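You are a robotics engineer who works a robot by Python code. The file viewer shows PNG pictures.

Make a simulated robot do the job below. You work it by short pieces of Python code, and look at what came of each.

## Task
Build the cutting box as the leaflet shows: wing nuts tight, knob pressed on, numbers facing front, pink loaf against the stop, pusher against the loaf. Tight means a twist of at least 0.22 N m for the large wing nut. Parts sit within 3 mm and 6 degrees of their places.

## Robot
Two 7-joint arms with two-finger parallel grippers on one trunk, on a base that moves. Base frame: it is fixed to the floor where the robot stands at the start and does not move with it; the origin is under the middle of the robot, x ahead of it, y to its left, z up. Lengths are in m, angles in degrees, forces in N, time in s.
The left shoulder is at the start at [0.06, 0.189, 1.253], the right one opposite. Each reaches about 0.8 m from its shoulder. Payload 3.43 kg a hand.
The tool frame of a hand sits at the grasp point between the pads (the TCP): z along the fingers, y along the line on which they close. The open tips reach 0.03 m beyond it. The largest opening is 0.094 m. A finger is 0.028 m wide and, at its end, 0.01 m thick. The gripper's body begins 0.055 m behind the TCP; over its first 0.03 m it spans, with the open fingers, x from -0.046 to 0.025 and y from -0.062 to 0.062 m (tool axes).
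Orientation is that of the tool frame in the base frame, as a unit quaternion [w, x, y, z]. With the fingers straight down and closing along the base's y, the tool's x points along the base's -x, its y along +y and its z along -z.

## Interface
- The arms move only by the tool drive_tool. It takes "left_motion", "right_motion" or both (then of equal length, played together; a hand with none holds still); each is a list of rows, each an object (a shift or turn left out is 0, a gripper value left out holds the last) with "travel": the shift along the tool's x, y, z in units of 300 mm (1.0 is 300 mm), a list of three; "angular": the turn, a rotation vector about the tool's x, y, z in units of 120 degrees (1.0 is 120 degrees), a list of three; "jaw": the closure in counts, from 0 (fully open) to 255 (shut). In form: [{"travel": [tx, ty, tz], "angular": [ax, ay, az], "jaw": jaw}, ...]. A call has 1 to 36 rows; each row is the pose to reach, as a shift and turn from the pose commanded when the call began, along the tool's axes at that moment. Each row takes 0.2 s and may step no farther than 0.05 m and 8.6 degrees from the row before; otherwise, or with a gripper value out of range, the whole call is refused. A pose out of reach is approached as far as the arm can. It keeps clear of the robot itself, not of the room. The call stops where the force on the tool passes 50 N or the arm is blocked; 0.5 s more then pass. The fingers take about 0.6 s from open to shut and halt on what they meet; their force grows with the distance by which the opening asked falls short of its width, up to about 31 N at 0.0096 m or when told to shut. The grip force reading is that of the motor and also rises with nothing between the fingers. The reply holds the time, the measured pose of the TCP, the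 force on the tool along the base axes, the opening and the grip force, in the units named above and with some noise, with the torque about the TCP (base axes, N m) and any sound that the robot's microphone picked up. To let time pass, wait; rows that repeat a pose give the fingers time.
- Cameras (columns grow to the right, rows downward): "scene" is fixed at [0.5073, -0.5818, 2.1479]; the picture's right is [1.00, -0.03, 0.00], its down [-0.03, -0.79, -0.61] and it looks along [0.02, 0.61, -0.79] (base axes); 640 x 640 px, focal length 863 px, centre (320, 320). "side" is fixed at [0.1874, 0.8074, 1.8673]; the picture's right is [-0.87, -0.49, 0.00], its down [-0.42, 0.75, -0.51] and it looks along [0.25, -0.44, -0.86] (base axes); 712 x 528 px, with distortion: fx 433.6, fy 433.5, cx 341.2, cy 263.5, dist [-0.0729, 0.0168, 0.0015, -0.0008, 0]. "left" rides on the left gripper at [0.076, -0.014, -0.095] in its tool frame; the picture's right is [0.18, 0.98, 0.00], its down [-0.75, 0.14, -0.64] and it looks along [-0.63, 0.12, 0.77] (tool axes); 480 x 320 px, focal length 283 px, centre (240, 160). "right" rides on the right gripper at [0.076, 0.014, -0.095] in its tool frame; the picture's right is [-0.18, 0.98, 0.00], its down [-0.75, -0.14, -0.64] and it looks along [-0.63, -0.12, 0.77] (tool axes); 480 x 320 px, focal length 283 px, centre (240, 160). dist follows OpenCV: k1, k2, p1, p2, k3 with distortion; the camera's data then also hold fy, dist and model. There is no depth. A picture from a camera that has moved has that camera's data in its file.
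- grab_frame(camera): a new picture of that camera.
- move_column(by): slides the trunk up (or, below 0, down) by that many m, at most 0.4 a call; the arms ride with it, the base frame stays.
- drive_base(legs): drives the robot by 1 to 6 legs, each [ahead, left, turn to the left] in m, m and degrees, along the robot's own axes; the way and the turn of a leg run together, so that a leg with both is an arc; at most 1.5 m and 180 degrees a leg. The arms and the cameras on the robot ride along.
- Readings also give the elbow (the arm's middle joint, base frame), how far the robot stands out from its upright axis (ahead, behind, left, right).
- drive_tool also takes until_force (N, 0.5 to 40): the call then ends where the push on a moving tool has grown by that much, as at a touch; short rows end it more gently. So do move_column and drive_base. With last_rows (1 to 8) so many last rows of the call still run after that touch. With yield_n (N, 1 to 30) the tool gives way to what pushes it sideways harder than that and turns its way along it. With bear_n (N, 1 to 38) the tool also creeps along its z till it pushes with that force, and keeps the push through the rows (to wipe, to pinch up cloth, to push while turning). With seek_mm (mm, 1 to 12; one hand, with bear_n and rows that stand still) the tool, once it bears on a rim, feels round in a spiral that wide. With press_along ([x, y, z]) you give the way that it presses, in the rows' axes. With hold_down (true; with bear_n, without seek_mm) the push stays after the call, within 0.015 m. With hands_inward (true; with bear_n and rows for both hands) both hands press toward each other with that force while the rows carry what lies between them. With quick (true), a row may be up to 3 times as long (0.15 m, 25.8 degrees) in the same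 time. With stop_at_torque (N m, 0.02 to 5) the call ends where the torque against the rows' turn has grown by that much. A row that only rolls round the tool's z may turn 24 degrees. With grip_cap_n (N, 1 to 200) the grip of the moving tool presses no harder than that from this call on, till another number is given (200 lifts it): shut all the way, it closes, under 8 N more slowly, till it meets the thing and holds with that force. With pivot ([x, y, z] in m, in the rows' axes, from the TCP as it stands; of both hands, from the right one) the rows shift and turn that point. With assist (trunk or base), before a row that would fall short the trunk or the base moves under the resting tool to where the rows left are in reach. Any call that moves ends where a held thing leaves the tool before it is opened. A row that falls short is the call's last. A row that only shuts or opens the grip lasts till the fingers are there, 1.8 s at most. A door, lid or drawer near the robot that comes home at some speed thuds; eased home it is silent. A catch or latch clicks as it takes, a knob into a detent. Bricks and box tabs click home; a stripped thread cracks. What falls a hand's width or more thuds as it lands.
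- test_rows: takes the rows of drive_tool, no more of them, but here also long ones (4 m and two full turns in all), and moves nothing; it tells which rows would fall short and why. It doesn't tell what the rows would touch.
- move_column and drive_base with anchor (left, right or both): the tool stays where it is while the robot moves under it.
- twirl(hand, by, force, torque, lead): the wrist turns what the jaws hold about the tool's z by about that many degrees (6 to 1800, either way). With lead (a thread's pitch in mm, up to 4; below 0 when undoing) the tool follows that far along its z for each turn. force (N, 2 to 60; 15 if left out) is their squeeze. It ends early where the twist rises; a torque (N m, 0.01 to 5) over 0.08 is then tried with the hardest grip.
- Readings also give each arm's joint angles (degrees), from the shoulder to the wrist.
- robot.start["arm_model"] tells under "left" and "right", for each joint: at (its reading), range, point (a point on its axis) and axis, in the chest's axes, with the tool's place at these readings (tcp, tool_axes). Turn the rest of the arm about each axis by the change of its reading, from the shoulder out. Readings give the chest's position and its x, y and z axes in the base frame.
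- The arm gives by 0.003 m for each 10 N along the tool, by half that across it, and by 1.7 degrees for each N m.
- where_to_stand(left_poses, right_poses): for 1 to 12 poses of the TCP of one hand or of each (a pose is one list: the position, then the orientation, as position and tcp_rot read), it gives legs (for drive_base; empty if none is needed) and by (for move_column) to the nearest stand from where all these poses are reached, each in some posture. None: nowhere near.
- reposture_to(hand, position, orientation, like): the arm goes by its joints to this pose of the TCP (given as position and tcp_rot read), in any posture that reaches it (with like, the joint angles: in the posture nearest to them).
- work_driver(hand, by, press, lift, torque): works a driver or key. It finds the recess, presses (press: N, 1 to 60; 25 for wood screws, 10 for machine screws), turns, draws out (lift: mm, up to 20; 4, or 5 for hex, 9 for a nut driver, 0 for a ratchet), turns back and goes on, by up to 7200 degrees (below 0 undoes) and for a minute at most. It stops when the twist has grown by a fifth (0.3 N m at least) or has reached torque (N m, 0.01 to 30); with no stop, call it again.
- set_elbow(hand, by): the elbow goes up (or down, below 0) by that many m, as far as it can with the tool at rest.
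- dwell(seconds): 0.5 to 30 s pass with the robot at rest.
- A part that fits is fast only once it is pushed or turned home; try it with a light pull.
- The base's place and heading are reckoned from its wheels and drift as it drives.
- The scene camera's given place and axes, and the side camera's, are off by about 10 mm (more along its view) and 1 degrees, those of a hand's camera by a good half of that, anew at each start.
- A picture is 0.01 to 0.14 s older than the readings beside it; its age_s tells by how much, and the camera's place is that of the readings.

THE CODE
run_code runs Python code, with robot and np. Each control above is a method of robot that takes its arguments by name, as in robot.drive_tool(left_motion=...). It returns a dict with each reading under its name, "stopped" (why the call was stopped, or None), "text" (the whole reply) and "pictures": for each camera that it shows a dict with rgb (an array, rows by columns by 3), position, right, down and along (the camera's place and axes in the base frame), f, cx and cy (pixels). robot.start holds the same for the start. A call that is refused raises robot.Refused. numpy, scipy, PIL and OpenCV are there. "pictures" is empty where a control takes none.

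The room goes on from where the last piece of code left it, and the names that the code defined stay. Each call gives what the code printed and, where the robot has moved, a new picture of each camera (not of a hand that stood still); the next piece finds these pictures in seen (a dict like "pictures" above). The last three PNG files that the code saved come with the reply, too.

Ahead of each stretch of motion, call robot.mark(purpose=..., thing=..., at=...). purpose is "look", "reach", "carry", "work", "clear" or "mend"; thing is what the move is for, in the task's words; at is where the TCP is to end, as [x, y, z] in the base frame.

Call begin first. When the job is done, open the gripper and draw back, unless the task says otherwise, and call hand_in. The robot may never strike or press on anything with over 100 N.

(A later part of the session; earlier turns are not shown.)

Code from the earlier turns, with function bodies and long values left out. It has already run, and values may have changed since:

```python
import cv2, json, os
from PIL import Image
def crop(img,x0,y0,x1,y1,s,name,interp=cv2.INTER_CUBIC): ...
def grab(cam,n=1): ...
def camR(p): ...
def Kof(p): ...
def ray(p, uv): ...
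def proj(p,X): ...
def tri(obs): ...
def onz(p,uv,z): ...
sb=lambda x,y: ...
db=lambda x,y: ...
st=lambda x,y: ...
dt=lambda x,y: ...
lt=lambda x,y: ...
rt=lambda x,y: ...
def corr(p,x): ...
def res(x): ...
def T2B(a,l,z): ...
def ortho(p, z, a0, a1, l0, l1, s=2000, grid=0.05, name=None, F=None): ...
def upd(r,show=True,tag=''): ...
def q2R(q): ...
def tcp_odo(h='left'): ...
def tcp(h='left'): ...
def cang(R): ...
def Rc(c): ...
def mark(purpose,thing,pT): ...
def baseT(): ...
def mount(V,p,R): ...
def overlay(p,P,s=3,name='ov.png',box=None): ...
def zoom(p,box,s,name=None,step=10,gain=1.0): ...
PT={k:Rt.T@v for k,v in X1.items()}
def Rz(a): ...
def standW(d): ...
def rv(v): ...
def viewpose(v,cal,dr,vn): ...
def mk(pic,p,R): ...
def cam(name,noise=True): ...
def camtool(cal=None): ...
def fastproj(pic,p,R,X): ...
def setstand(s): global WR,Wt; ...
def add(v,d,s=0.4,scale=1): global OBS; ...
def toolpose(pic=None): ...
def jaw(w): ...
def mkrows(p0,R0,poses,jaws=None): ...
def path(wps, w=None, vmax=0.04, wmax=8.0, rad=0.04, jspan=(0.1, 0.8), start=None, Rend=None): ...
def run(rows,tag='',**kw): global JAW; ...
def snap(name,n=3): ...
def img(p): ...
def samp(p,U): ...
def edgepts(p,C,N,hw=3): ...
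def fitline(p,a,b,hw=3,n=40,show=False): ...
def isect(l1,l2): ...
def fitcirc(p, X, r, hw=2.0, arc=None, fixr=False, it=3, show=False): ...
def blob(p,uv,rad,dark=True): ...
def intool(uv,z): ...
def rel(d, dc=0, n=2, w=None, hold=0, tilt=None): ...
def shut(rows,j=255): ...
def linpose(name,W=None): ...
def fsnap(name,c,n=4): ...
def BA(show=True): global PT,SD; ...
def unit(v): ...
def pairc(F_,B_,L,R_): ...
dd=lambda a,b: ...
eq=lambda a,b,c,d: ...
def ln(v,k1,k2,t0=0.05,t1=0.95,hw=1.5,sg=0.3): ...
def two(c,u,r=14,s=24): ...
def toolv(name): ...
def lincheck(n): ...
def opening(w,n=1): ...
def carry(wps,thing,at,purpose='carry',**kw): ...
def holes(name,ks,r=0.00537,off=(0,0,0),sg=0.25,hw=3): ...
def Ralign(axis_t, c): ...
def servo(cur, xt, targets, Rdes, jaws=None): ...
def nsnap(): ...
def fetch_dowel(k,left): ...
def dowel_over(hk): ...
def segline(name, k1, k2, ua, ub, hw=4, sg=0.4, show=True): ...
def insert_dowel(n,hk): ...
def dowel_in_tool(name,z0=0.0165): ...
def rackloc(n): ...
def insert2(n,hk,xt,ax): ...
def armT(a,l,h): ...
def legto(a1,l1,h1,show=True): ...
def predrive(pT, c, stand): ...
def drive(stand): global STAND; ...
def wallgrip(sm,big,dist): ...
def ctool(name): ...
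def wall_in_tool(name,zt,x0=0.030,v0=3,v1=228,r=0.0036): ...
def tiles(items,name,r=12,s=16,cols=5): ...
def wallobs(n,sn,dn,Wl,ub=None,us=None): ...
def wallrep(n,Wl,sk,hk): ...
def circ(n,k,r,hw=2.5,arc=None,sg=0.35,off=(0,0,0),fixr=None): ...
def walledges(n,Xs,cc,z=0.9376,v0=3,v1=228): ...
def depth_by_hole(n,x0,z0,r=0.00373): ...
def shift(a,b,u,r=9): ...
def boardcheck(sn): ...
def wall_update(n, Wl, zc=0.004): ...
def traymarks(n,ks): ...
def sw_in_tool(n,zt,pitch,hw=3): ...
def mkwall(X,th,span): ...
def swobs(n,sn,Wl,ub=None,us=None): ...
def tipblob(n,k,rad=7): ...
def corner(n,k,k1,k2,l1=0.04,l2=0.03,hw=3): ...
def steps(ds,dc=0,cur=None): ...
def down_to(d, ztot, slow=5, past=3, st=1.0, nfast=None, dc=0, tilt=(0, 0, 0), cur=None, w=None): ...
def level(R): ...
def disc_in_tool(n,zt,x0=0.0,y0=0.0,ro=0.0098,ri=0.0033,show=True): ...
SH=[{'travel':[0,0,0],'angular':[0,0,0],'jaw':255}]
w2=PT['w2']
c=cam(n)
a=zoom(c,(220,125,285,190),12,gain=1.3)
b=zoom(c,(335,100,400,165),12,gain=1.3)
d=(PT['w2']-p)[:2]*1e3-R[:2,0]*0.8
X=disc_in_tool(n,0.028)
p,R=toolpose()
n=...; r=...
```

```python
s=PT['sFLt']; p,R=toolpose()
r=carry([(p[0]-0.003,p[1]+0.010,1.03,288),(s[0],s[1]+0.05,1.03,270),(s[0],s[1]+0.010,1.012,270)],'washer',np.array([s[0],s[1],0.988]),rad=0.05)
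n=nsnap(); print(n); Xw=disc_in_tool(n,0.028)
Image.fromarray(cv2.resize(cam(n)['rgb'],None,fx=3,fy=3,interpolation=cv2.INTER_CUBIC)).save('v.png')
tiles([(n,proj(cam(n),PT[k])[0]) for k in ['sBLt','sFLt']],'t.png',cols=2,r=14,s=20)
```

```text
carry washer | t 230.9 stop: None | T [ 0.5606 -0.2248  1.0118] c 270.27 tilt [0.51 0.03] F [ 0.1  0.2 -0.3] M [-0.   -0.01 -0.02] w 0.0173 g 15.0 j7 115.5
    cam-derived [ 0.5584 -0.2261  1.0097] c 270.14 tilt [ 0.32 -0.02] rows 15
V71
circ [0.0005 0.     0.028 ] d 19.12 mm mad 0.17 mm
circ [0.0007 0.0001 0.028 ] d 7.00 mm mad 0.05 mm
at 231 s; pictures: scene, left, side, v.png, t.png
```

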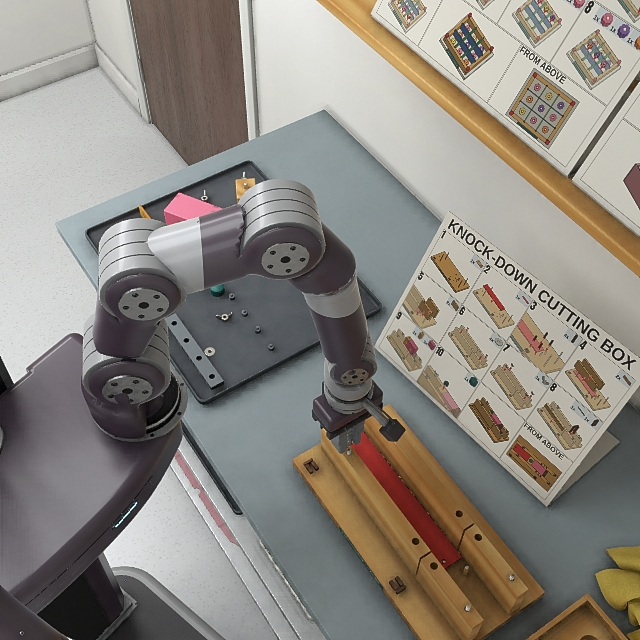

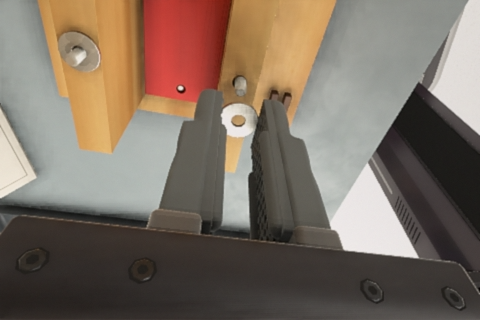

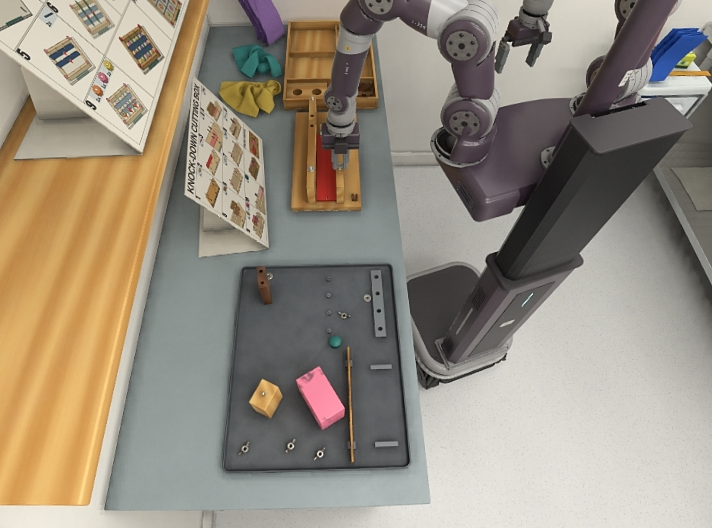

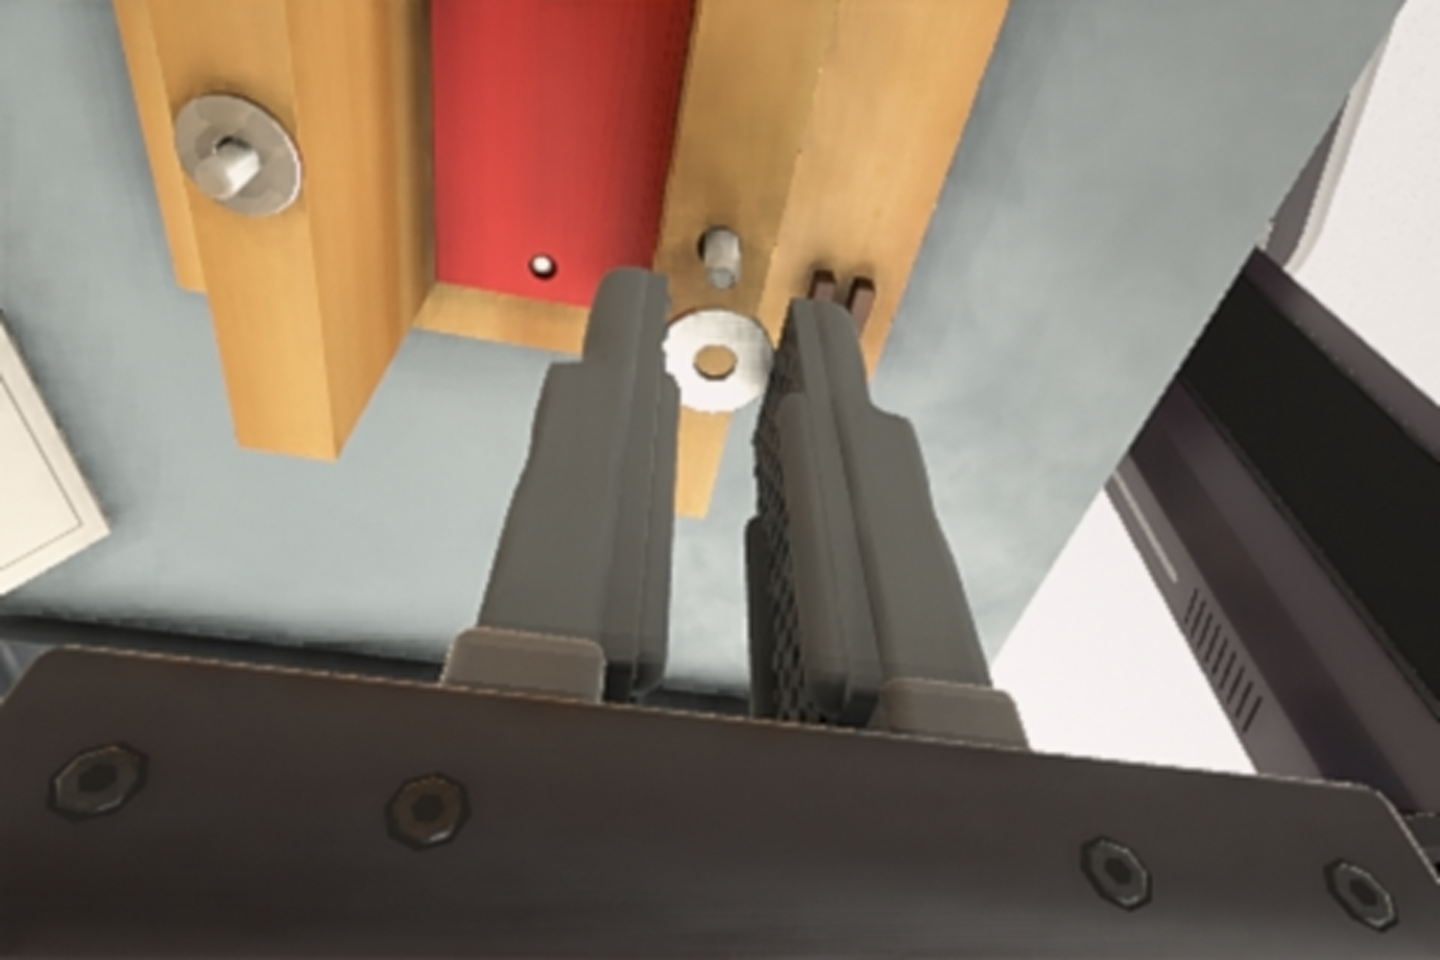

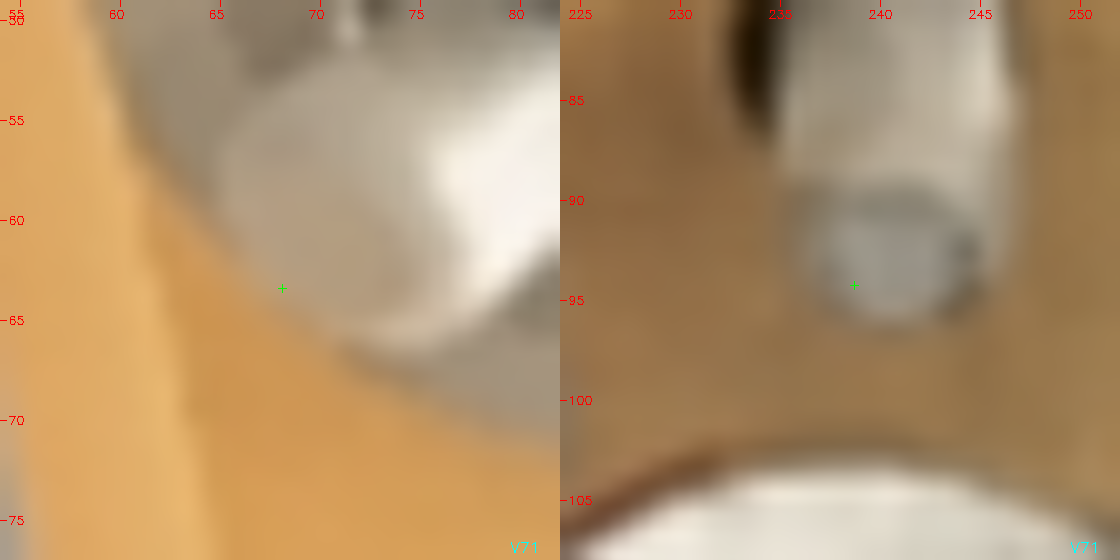

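```python
add(n,{'sFLt':(240.8,92.9)},0.3); add(n,{'sBLt':(70.6,61.5)},0.6)
PT['WBL']=np.array([0.6407,-0.2348,0.9588])
for v in ['V67',n]: circ(v,'WBL',0.0098,hw=5,sg=0.25)
print(PT['pinL'],proj(cam(n),PT['pinL']))
PT['pinLt']=onz(cam(n),(180.7,88.3),PT['pinRt'][2]); add(n,{'pinLt':blob(cam(n),(180.7,88.3),3.5,dark=False)},0.4)
BA(show=False)
segline(n,'c_FL','c_FR',('v',5),('v',110)); segline(n,'c_BL','c_FL',142,190)
BA(show=False)
p,R=toolv(n); xw=np.array([0.0007,0.0001,0.030]); e=(p+R@xw-PT['sFLt'])*1e3; print(p,np.degrees(R[:2,2]),'washer - stud',e,PT['WBL'])
```

```text
circ [ 0.6407 -0.235   0.9588] d 19.58 mm mad 0.05 mm
circ [ 0.6399 -0.2362  0.9588] d 19.64 mm mad 0.05 mm
[ 0.6004 -0.1894  0.8843] [[179.6383  87.4864]]
line mad 0.06 g 24.2
line mad 0.13 g 17.1
[ 0.5593 -0.2254  1.0102] [0.3642 0.019 ] washer - stud [-0.5039  8.5005 10.8994] [ 0.6408 -0.2354  0.9595]
at 231 s; pictures: none, as the robot has not moved
```

```python
def over(e,gap=2.0,bias=(0,0)):
    d=-np.array(e[:2])+bias; h=e[2]-gap
    return steps([(d[0]*a,d[1]*a,-h*b) for a,b in[(0.33,0.16),(0.77,0.42),(1,0.73),(1,1)]])
mark('carry','washer',PT['sFLt']+[0,0,0.018])
r=run(over(e,2.0,(0,-0.2)),'over stud',until_force=3)
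n=nsnap(); print(n)
zoom(cam(n),(200,80,280,150),12,'v.png')
add(n,{'pinLt':blob(cam(n),proj(cam(n),PT['pinLt'])[0],4,dark=False)},0.4); circ(n,'WBL',0.0098,hw=5,sg=0.25); BA(show=False)
p,R=toolv(n); e=(p+R@xw-PT['sFLt'])*1e3; print(e,proj(cam(n),PT['sFLt']))
```

```text
over stud | t 232.1 stop: None | T [ 0.5612 -0.233   1.0032] c 270.27 tilt [0.51 0.03] F [ 0.3 -0.4  0.2] M [ 0.    0.02 -0.02] w 0.0173 g 14.7 j7 117.2
    cam-derived [ 0.5602 -0.2346  1.0023] c 270.14 tilt [0.35 0.13] rows 4
V72
circ [ 0.6414 -0.2358  0.9595] d 19.72 mm mad 0.08 mm
[ 0.0019 -0.2668  2.9106] [[238.4272 116.1238]]
at 232 s; pictures: scene, left, side, v.png
```

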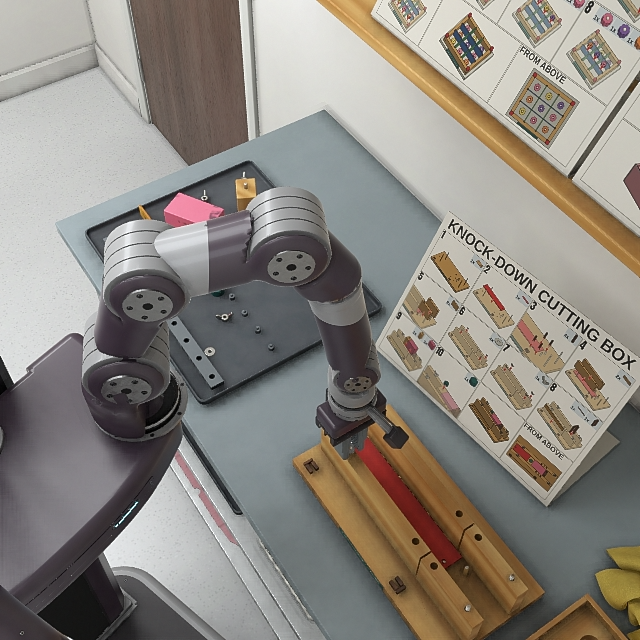

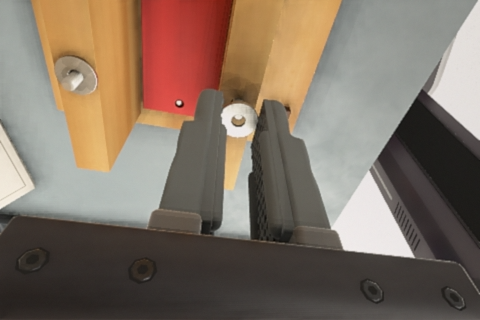

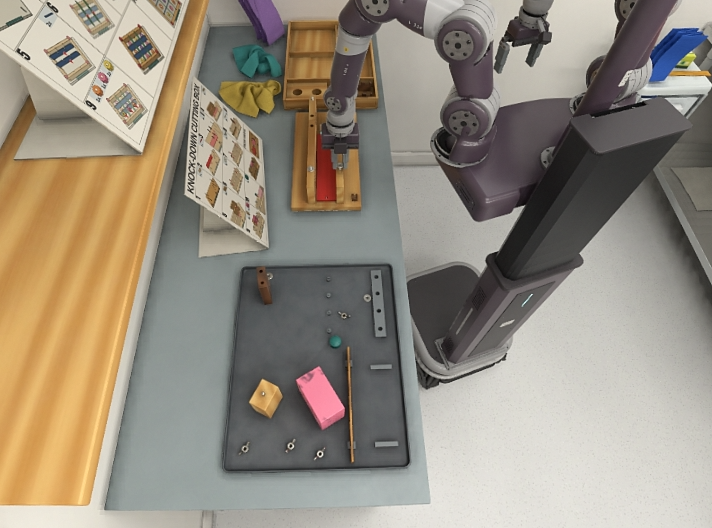

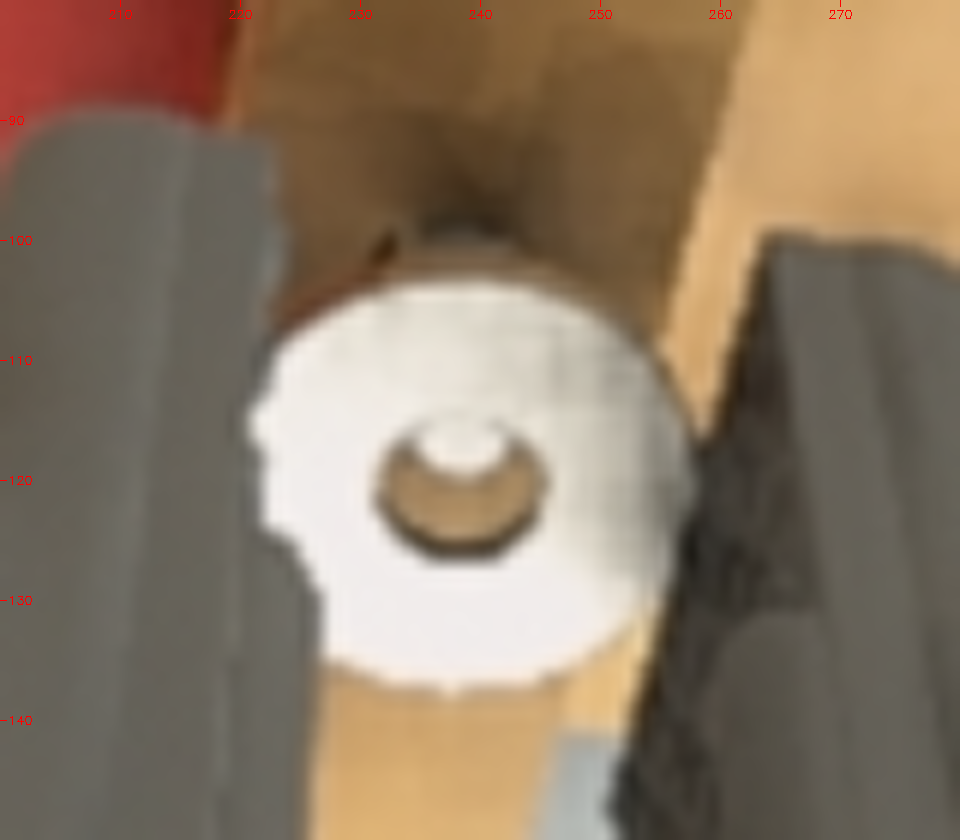

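```python
r=run(steps([(0,-0.3,-z) for z in [1.5,3,4.3,5.6,7,9.5,12,13.5,14.5,15.5,16.5]]),'washer down',until_force=3)
n=nsnap(); print(n); p,R=toolpose(); print('washer bottom',p+R@xw)
zoom(cam(n),(200,80,280,150),12,'v.png')
```

```text
washer down | t 234.6 stop: stopped in row 10 (left hand): the force on the tool changed by as much as was asked; the commanded pose now lies on the row's line, as far along as the tool got | T [ 0.5596 -0.2332  0.9898] c 270.27 tilt [0.55 0.19] F [-0.5 -0.3 -0.1] M [ 0.    0.01 -0.01] w 0.0175 g 15.2 j7 117.5
    ["stopped in row 10 (left hand): the force on the tool changed by as much as was asked; the commanded pose now lies on the row's line, as far along as the tool got"]
    cam-derived [ 0.5589 -0.2339  0.9868] c 270.22 tilt [0.31 0.03] rows 11
V73
washer bottom [ 0.559  -0.2346  0.9568]
at 235 s; pictures: scene, left, side, v.png
```

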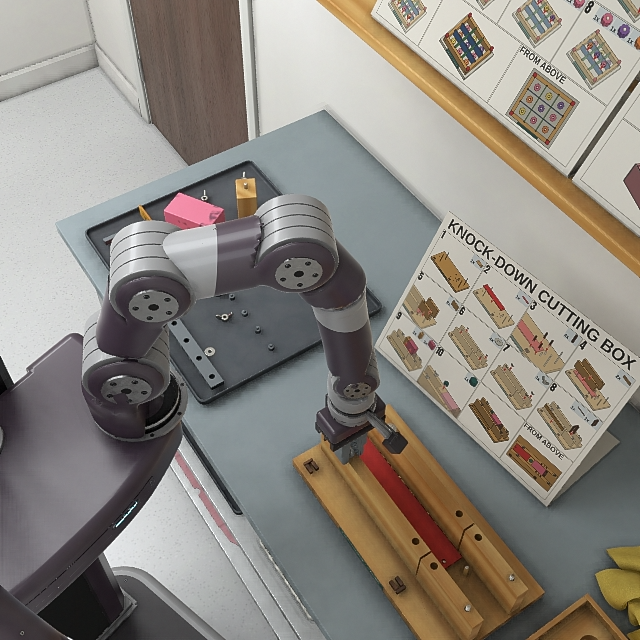

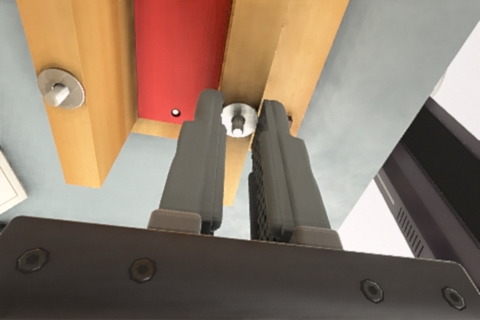

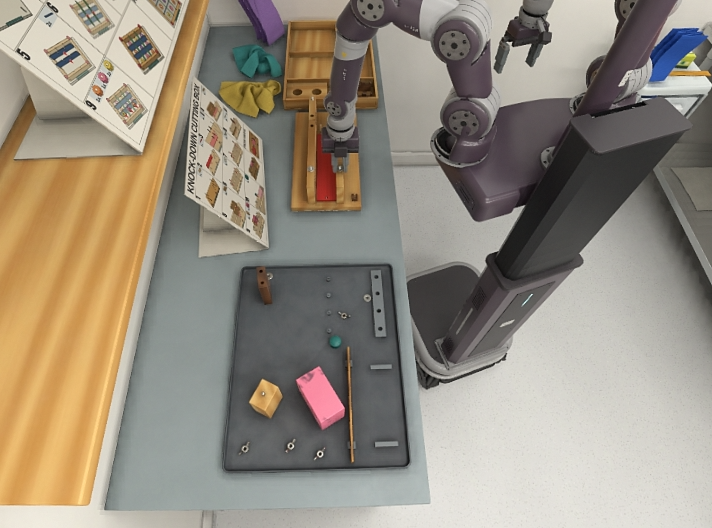

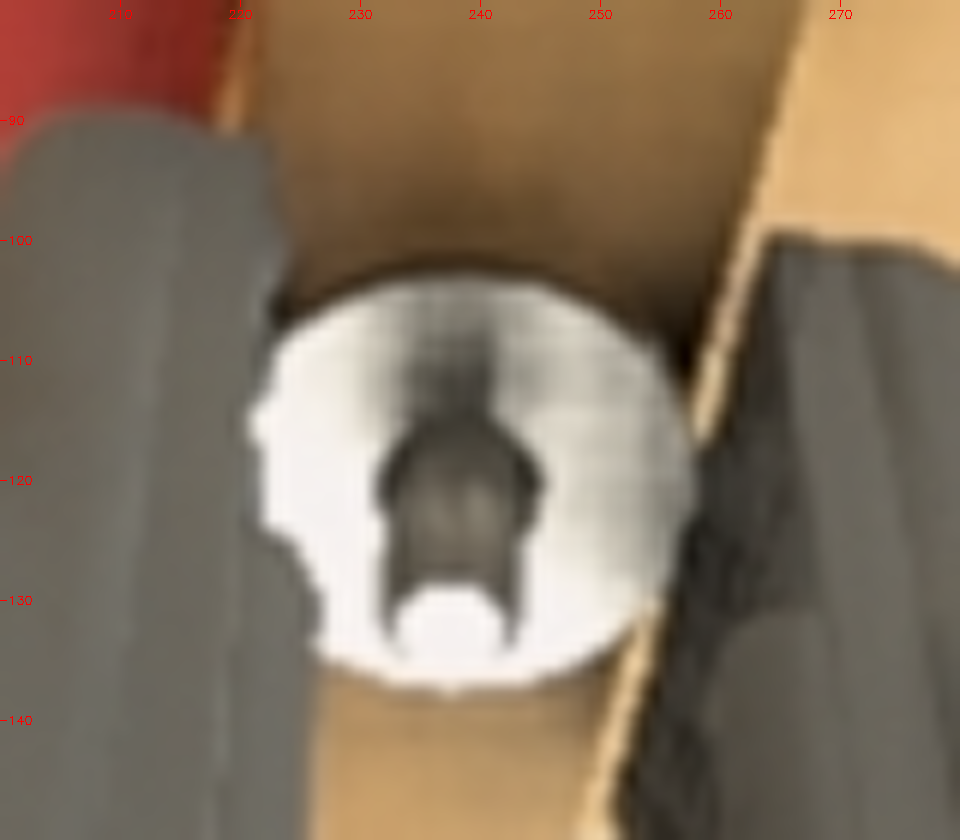

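```python
mark('clear','washer',np.array([p[0],p[1],1.025]))
run(opening(0.028),'open'); n=nsnap()
w3=PT['w3']; p,R=toolpose()
r=carry([(p[0],p[1],1.03,270),(w3[0]+0.005,w3[1]-0.03,1.01,355),(w3[0]+0.005,w3[1],0.930,360)],'washer',np.array([w3[0]+0.004,w3[1],0.894]),purpose='reach',w=0.031,rad=0.05,jspan=(0.2,0.7))
n=nsnap(); print(n)
Image.fromarray(cv2.resize(cam(n)['rgb'],None,fx=3,fy=3,interpolation=cv2.INTER_CUBIC)).save('v.png')
```

```text
open | t 235.2 stop: None | T [ 0.5599 -0.2332  0.9898] c 270.17 tilt [0.2  0.12] F [ 0.1  0.3 -0.1] M [-0.02  0.01  0.  ] w 0.0275 g 0.0 j7 117.5
    cam-derived [ 0.5591 -0.2339  0.9867] c 270.22 tilt [0.25 0.07] rows 1
reach washer | t 239.4 stop: None | T [0.5033 0.1242 0.9315] c 359.76 tilt [ 0.11 -0.03] F [ 0.2 -0.  -0.2] M [-0.01  0.02 -0.02] w 0.0308 g 0.2 j7 130.7
    cam-derived [0.5031 0.1225 0.93  ] c 359.80 tilt [ 0.17 -0.1 ] rows 16
V75
at 239 s; pictures: scene, left, side, v.png
```

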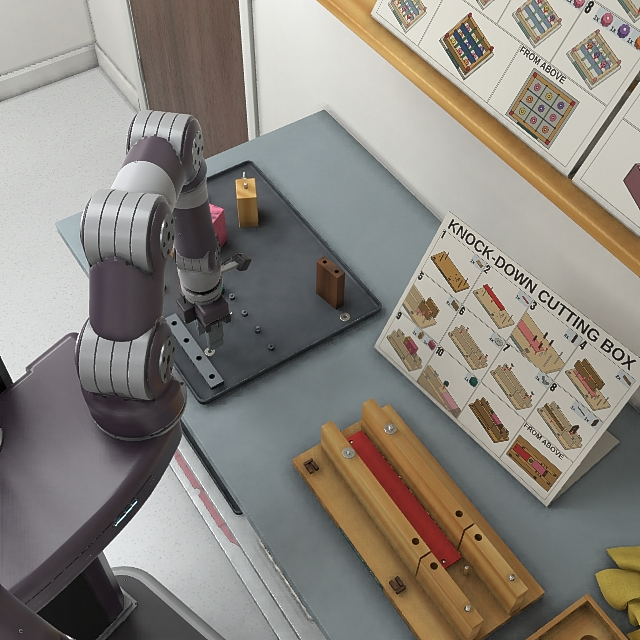

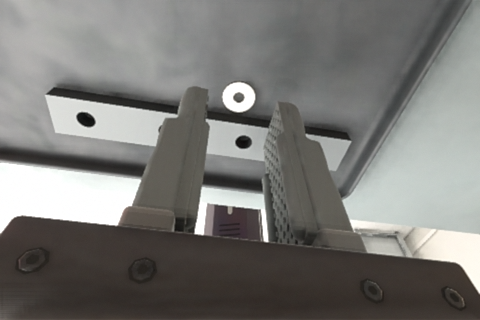

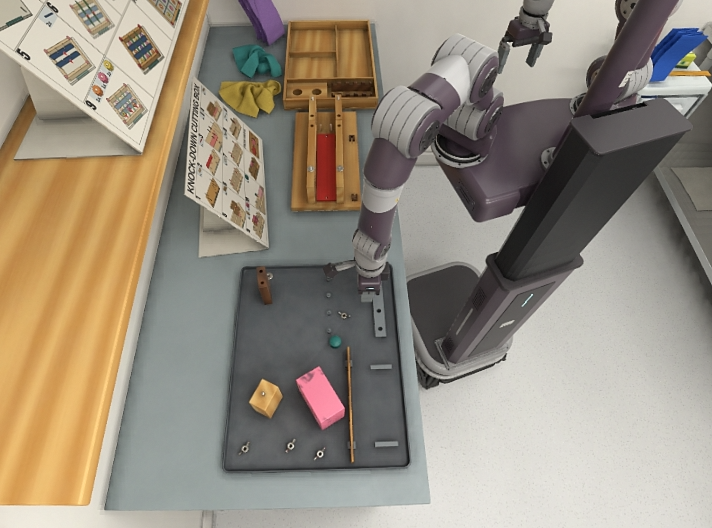

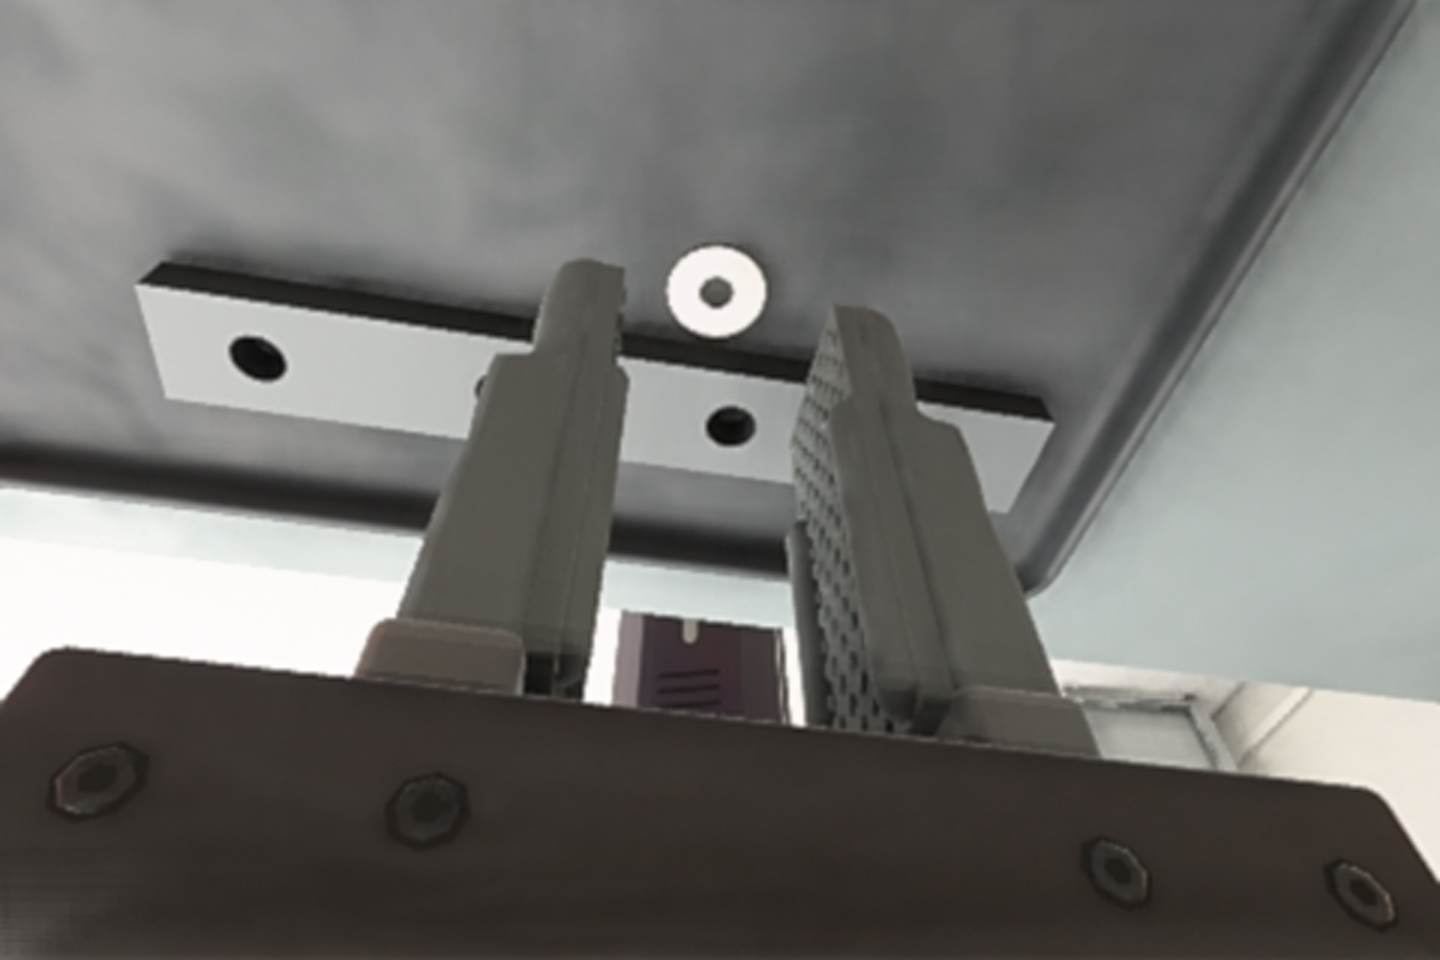

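```python
circ(n,'w3',0.0098,hw=5,sg=0.3); traymarks(n,['rdw1','rdw3']); BA(show=False)
p,R=toolv(n); c=cam(n); print(p,'w3 in tool',R.T@(PT['w3']-p))
for uv in [(45.5,95.5),(215,119.3),(260,126),(351,140.5)]: X=onz(c,uv,0.8737); print(X,R.T@(X-p))
for uv in [(55,87.5),(215,112.3),(260,119),(347,133)]: X=onz(c,uv,0.8633); print(X,R.T@(X-p))
```

```text
circ [0.4975 0.1208 0.8654] d 19.71 mm mad 0.05 mm
circ [0.471  0.2087 0.8737] d 10.38 mm mad 0.06 mm
circ [0.4716 0.1129 0.8737] d 10.40 mm mad 0.06 mm
[0.5025 0.1224 0.9303] w3 in tool [-0.0059  0.0017  0.0649]
[0.4826 0.2285 0.8737] [-0.0205 -0.1062  0.0563]
[0.4844 0.1329 0.8737] [-0.0183 -0.0106  0.0565]
[0.4847 0.1052 0.8737] [-0.0179  0.0171  0.0566]
[0.4846 0.0455 0.8737] [-0.0178  0.0768  0.0567]
[0.4825 0.2283 0.8633] [-0.0206 -0.106   0.0667]
[0.4831 0.1333 0.8633] [-0.0196 -0.011   0.0669]
[0.4835 0.1043 0.8633] [-0.0191  0.018   0.067 ]
[0.4834 0.0444 0.8633] [-0.0189  0.0779  0.0671]
at 239 s; pictures: none, as the robot has not moved
```

```python
mark('reach','washer',np.array([p[0]-0.0015,p[1]-0.0017,0.893]))
r=run(down_to((-1.5,-1.7),(p[2]-0.8938)*1e3,slow=4,past=3,tilt=level(R)),'down',until_force=3)
n=nsnap(); X=disc_in_tool(n,0.028,x0=-0.004); p,R=toolpose()
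if r['stopped'] and abs(p[2]-0.8938)<0.002 and abs(X[1])<0.003 and abs(X[0])<0.007:
    r=run(SH,'grip washer',grip_cap_n=12); n=nsnap(); print(n); Xw=disc_in_tool(n,0.028,x0=X[0])
zoom(cam(n),(170,60,320,170),8,'v.png')
```

```text
down | t 242.7 stop: stopped in row 14 (left hand): the force on the tool changed by as much as was asked; the commanded pose now lies on the row's line, as far along as the tool got | T [0.5022 0.1203 0.8955] c 359.76 tilt [ 0.11 -0.03] F [-0.1  0.2  0.8] M [-0.02  0.    0.05] w 0.0308 g 0.0 j7 130.6
    ["stopped in row 14 (left hand): the force on the tool changed by as much as was asked; the commanded pose now lies on the row's line, as far along as the tool got"]
    cam-derived [0.5018 0.1197 0.8937] c 359.71 tilt [ 0.1  -0.01] rows 14
circ [-0.0043 -0.0023  0.028 ] d 19.64 mm mad 0.05 mm
circ [-0.0043 -0.0023  0.028 ] d 6.57 mm mad 0.05 mm
grip washer | t 243.7 stop: None | T [0.5019 0.1209 0.8956] c 359.76 tilt [-0.17 -0.19] F [ 0.1 -0.4  1.1] M [ 0.04 -0.    0.01] w 0.0177 g 8.9 j7 130.7
    cam-derived [0.5015 0.1194 0.8937] c 359.71 tilt [-0.   -0.17] rows 1
V77
circ [-0.0045  0.0001  0.028 ] d 19.59 mm mad 0.07 mm
circ [-0.0045  0.      0.028 ] d 6.53 mm mad 0.05 mm
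at 244 s; pictures: scene, left, side, v.png
```

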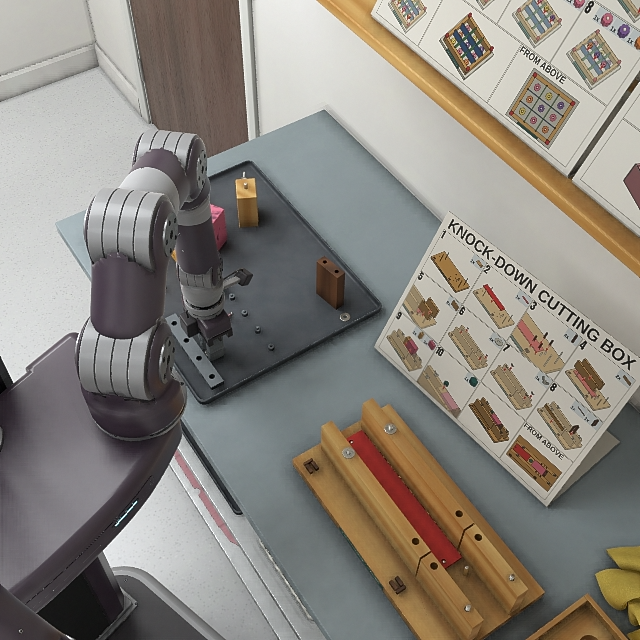

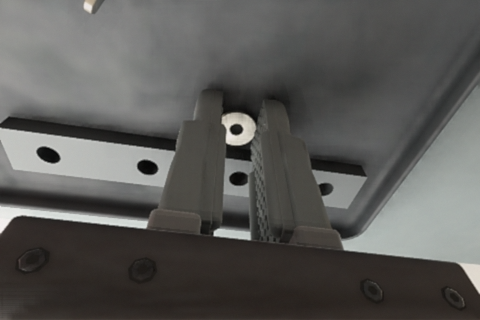

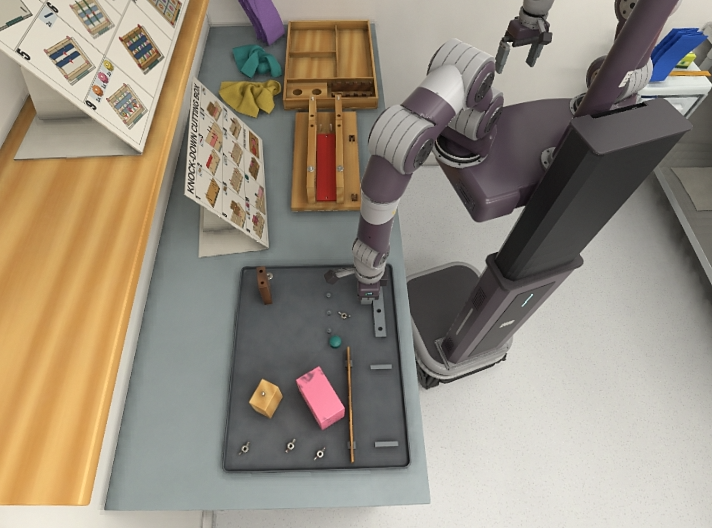

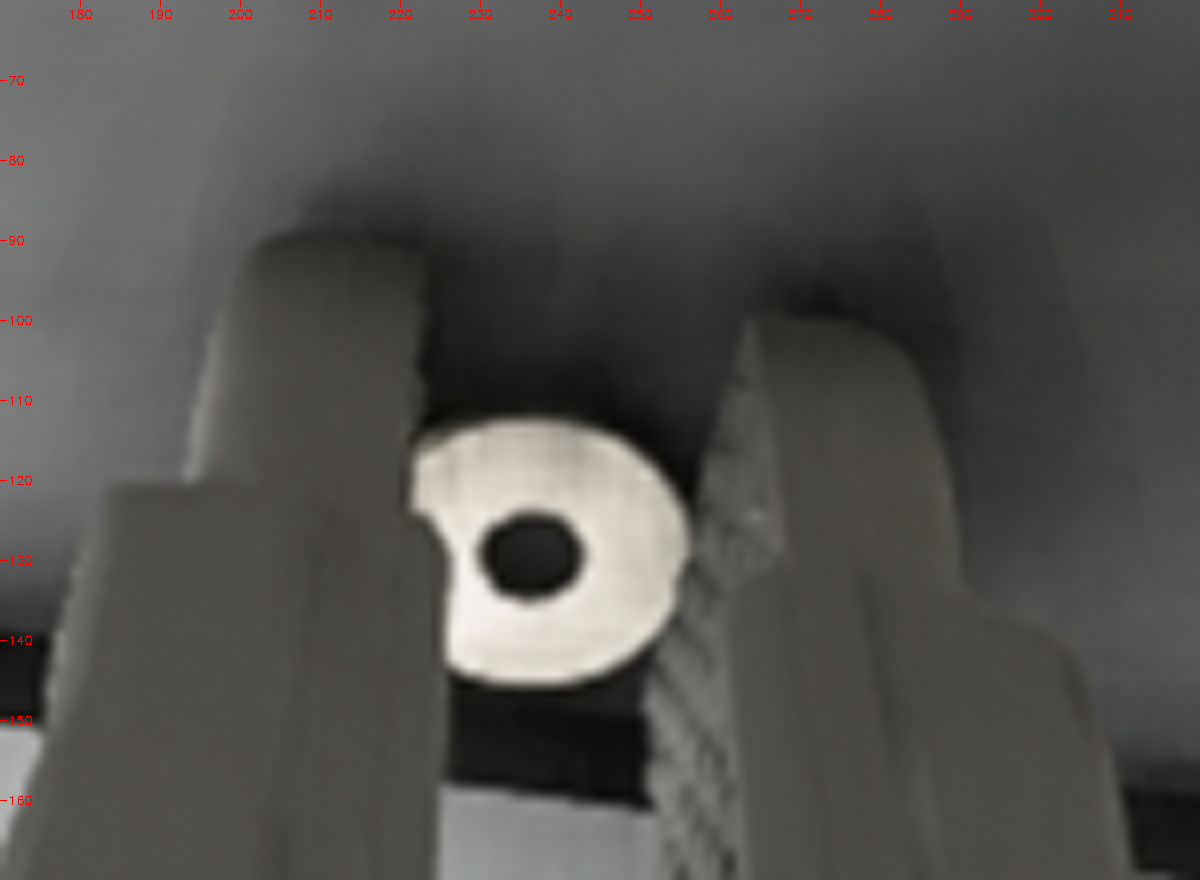

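```python
s=PT['sFRt']; p,R=toolpose(); c0=cang(R); c0=c0+360 if c0<180 else c0; print(c0)
r=carry([(p[0]+0.008,p[1],1.03,None),(s[0],s[1]+0.06,1.03,270 if cang(R)>180 else -90),(s[0],s[1]+0.0055,1.012,None)],'washer',np.array([s[0],s[1]-0.0045,0.988]),rad=0.05)
n=nsnap(); print(n); Xw=disc_in_tool(n,0.028,x0=-0.0045)
Image.fromarray(cv2.resize(cam(n)['rgb'],None,fx=3,fy=3,interpolation=cv2.INTER_CUBIC)).save('v.png')
tiles([(n,proj(cam(n),PT[k])[0]) for k in ['sBRt','sFRt','spB','pinRt']],'t.png',cols=4,r=12,s=16)
```

```text
359.7117047411633
carry washer | t 249.0 stop: None | T [ 0.5629 -0.5244  1.0114] c 270.01 tilt [-0.06  0.1 ] F [-0.5 -0.1  0.9] M [-0.   -0.01  0.01] w 0.0177 g 11.8 j7 147.3
    cam-derived [ 0.5625 -0.5258  1.0096] c 270.00 tilt [-0.06 -0.01] rows 22
V78
circ [-0.0045  0.0002  0.028 ] d 19.21 mm mad 0.13 mm
circ [-0.0045  0.0001  0.028 ] d 6.87 mm mad 0.05 mm
at 249 s; pictures: scene, left, side, v.png, t.png
```

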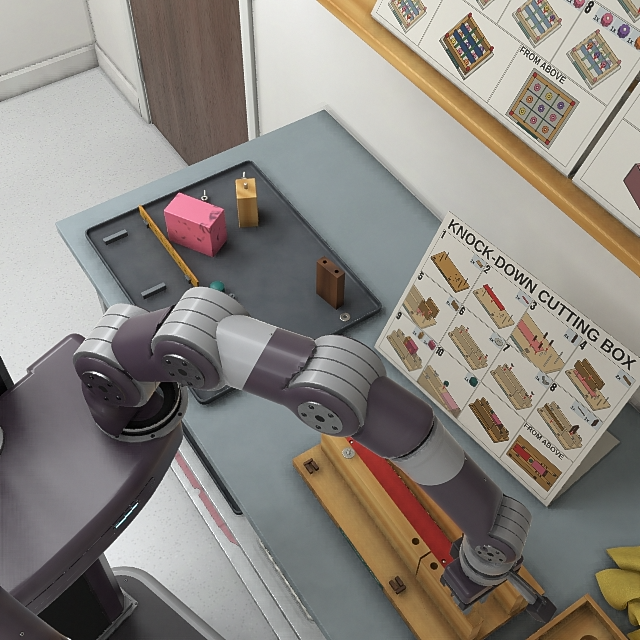

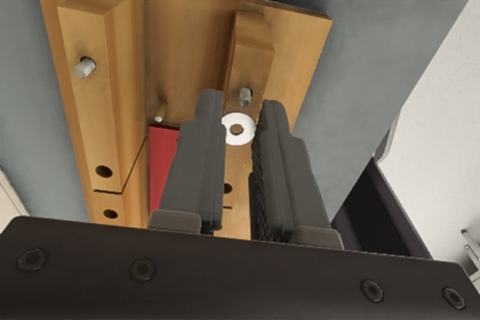

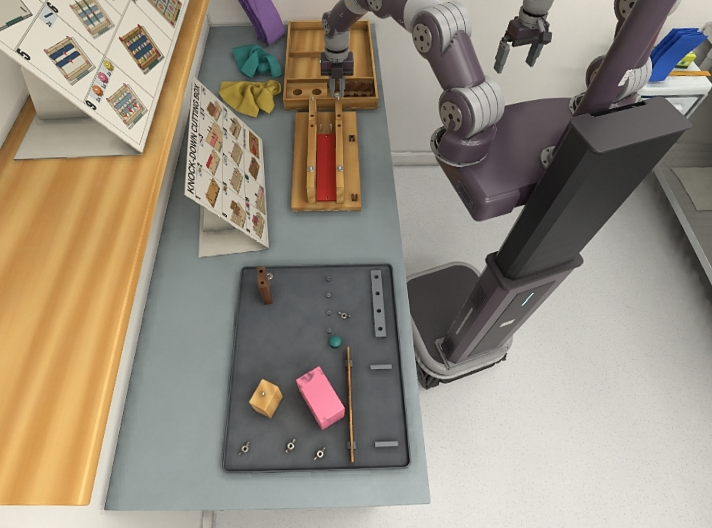

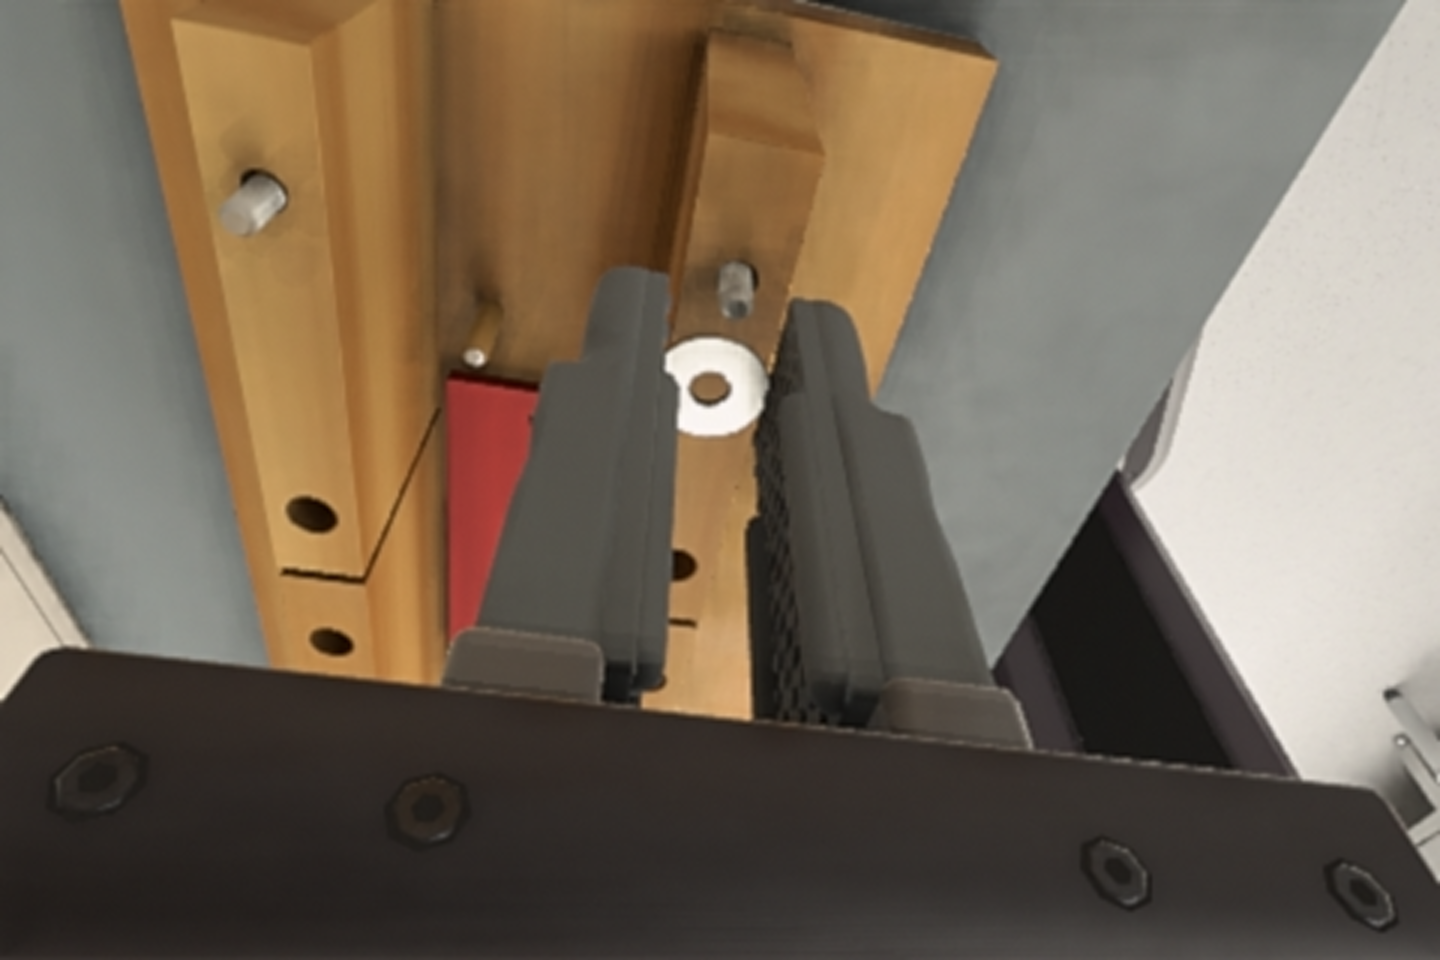

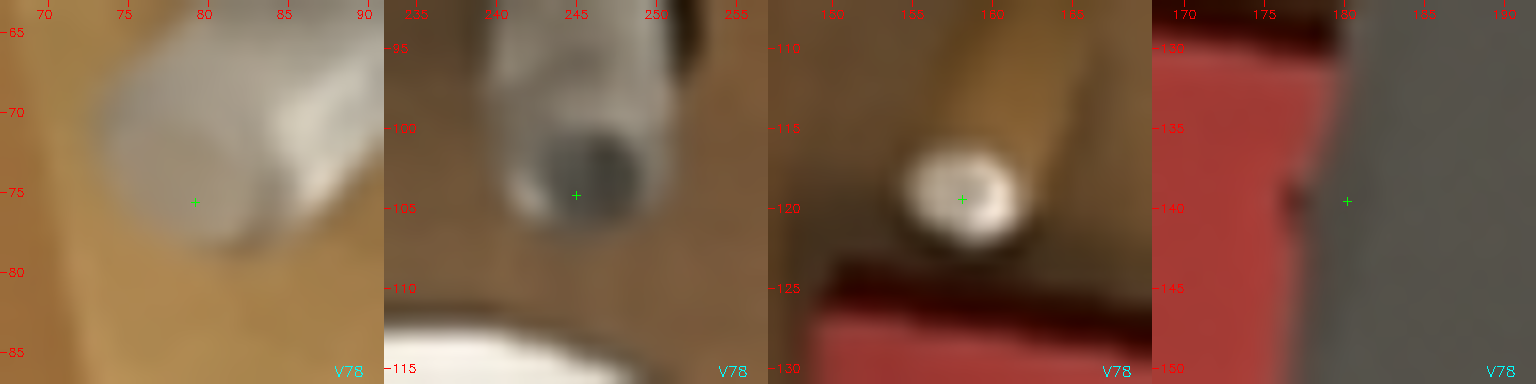

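```python
add(n,{'sFRt':(245.2,103.4),'spB':(158.3,119.2)},0.35); add(n,{'sBRt':(79.3,74.2)},0.5); BA(show=False)
def rightmarks(n):
    circ(n,'XB',0.0054,hw=4); circ(n,'WB',0.0054,hw=4)
    segline(n,'c_FL','c_FR',('v',30),('v',120)); segline(n,'c_BL','c_BR',('v',5),('v',200))
rightmarks(n); BA(show=False)
p,R=toolv(n); xw=np.array([-0.0045,0.0001,0.030]); e=(p+R@xw-PT['sFRt'])*1e3; print(p,np.degrees(R[:2,2]),'washer - stud',e,proj(cam(n),PT['sFRt']))
assert abs(e[0])<4 and 6<e[1]<12 and 8<e[2]<14
mark('carry','washer',PT['sFRt']+[0,-0.0045,0.018])
r=run(over(e,2.3,(0,-0.3)),'over stud',until_force=3)
n=nsnap(); print(n)
zoom(cam(n),(200,90,280,160),12,'v.png')
add(n,{'spB':blob(cam(n),proj(cam(n),PT['spB'])[0],6,dark=False)},0.5); circ(n,'XB',0.0054,hw=4); segline(n,'c_FL','c_FR',('v',50),('v',120)); segline(n,'c_BL','c_BR',('v',5),('v',200)); BA(show=False)
p,R=toolv(n); e=(p+R@xw-PT['sFRt'])*1e3; print(e,proj(cam(n),PT['sFRt']))
```

```text
circ [ 0.6411 -0.455   0.9572] d 10.87 mm mad 0.07 mm
circ [ 0.641  -0.41    0.9572] d 10.72 mm mad 0.07 mm
line mad 0.09 g 26.5
line mad 0.06 g 11.9
[ 0.5625 -0.5253  1.0095] [-0.0533 -0.0393] washer - stud [ 2.9104  8.6793 10.169 ] [[245.2967 103.4198]]
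over stud | t 250.2 stop: None | T [ 0.5593 -0.5342  1.0024] c 270.02 tilt [-0.06  0.1 ] F [ 0.2 -0.1  0.7] M [0.04 0.   0.02] w 0.0177 g 12.3 j7 148.3
    cam-derived [ 0.5594 -0.5344  0.9998] c 270.02 tilt [-0.1  -0.04] rows 4
V79
circ [ 0.6416 -0.4567  0.9573] d 10.71 mm mad 0.07 mm
line mad 0.09 g 24.5
line mad 0.07 g 12.7
[-1.3189 -0.0819  1.4542] [[233.9822 125.6476]]
at 250 s; pictures: scene, left, side, v.png
```

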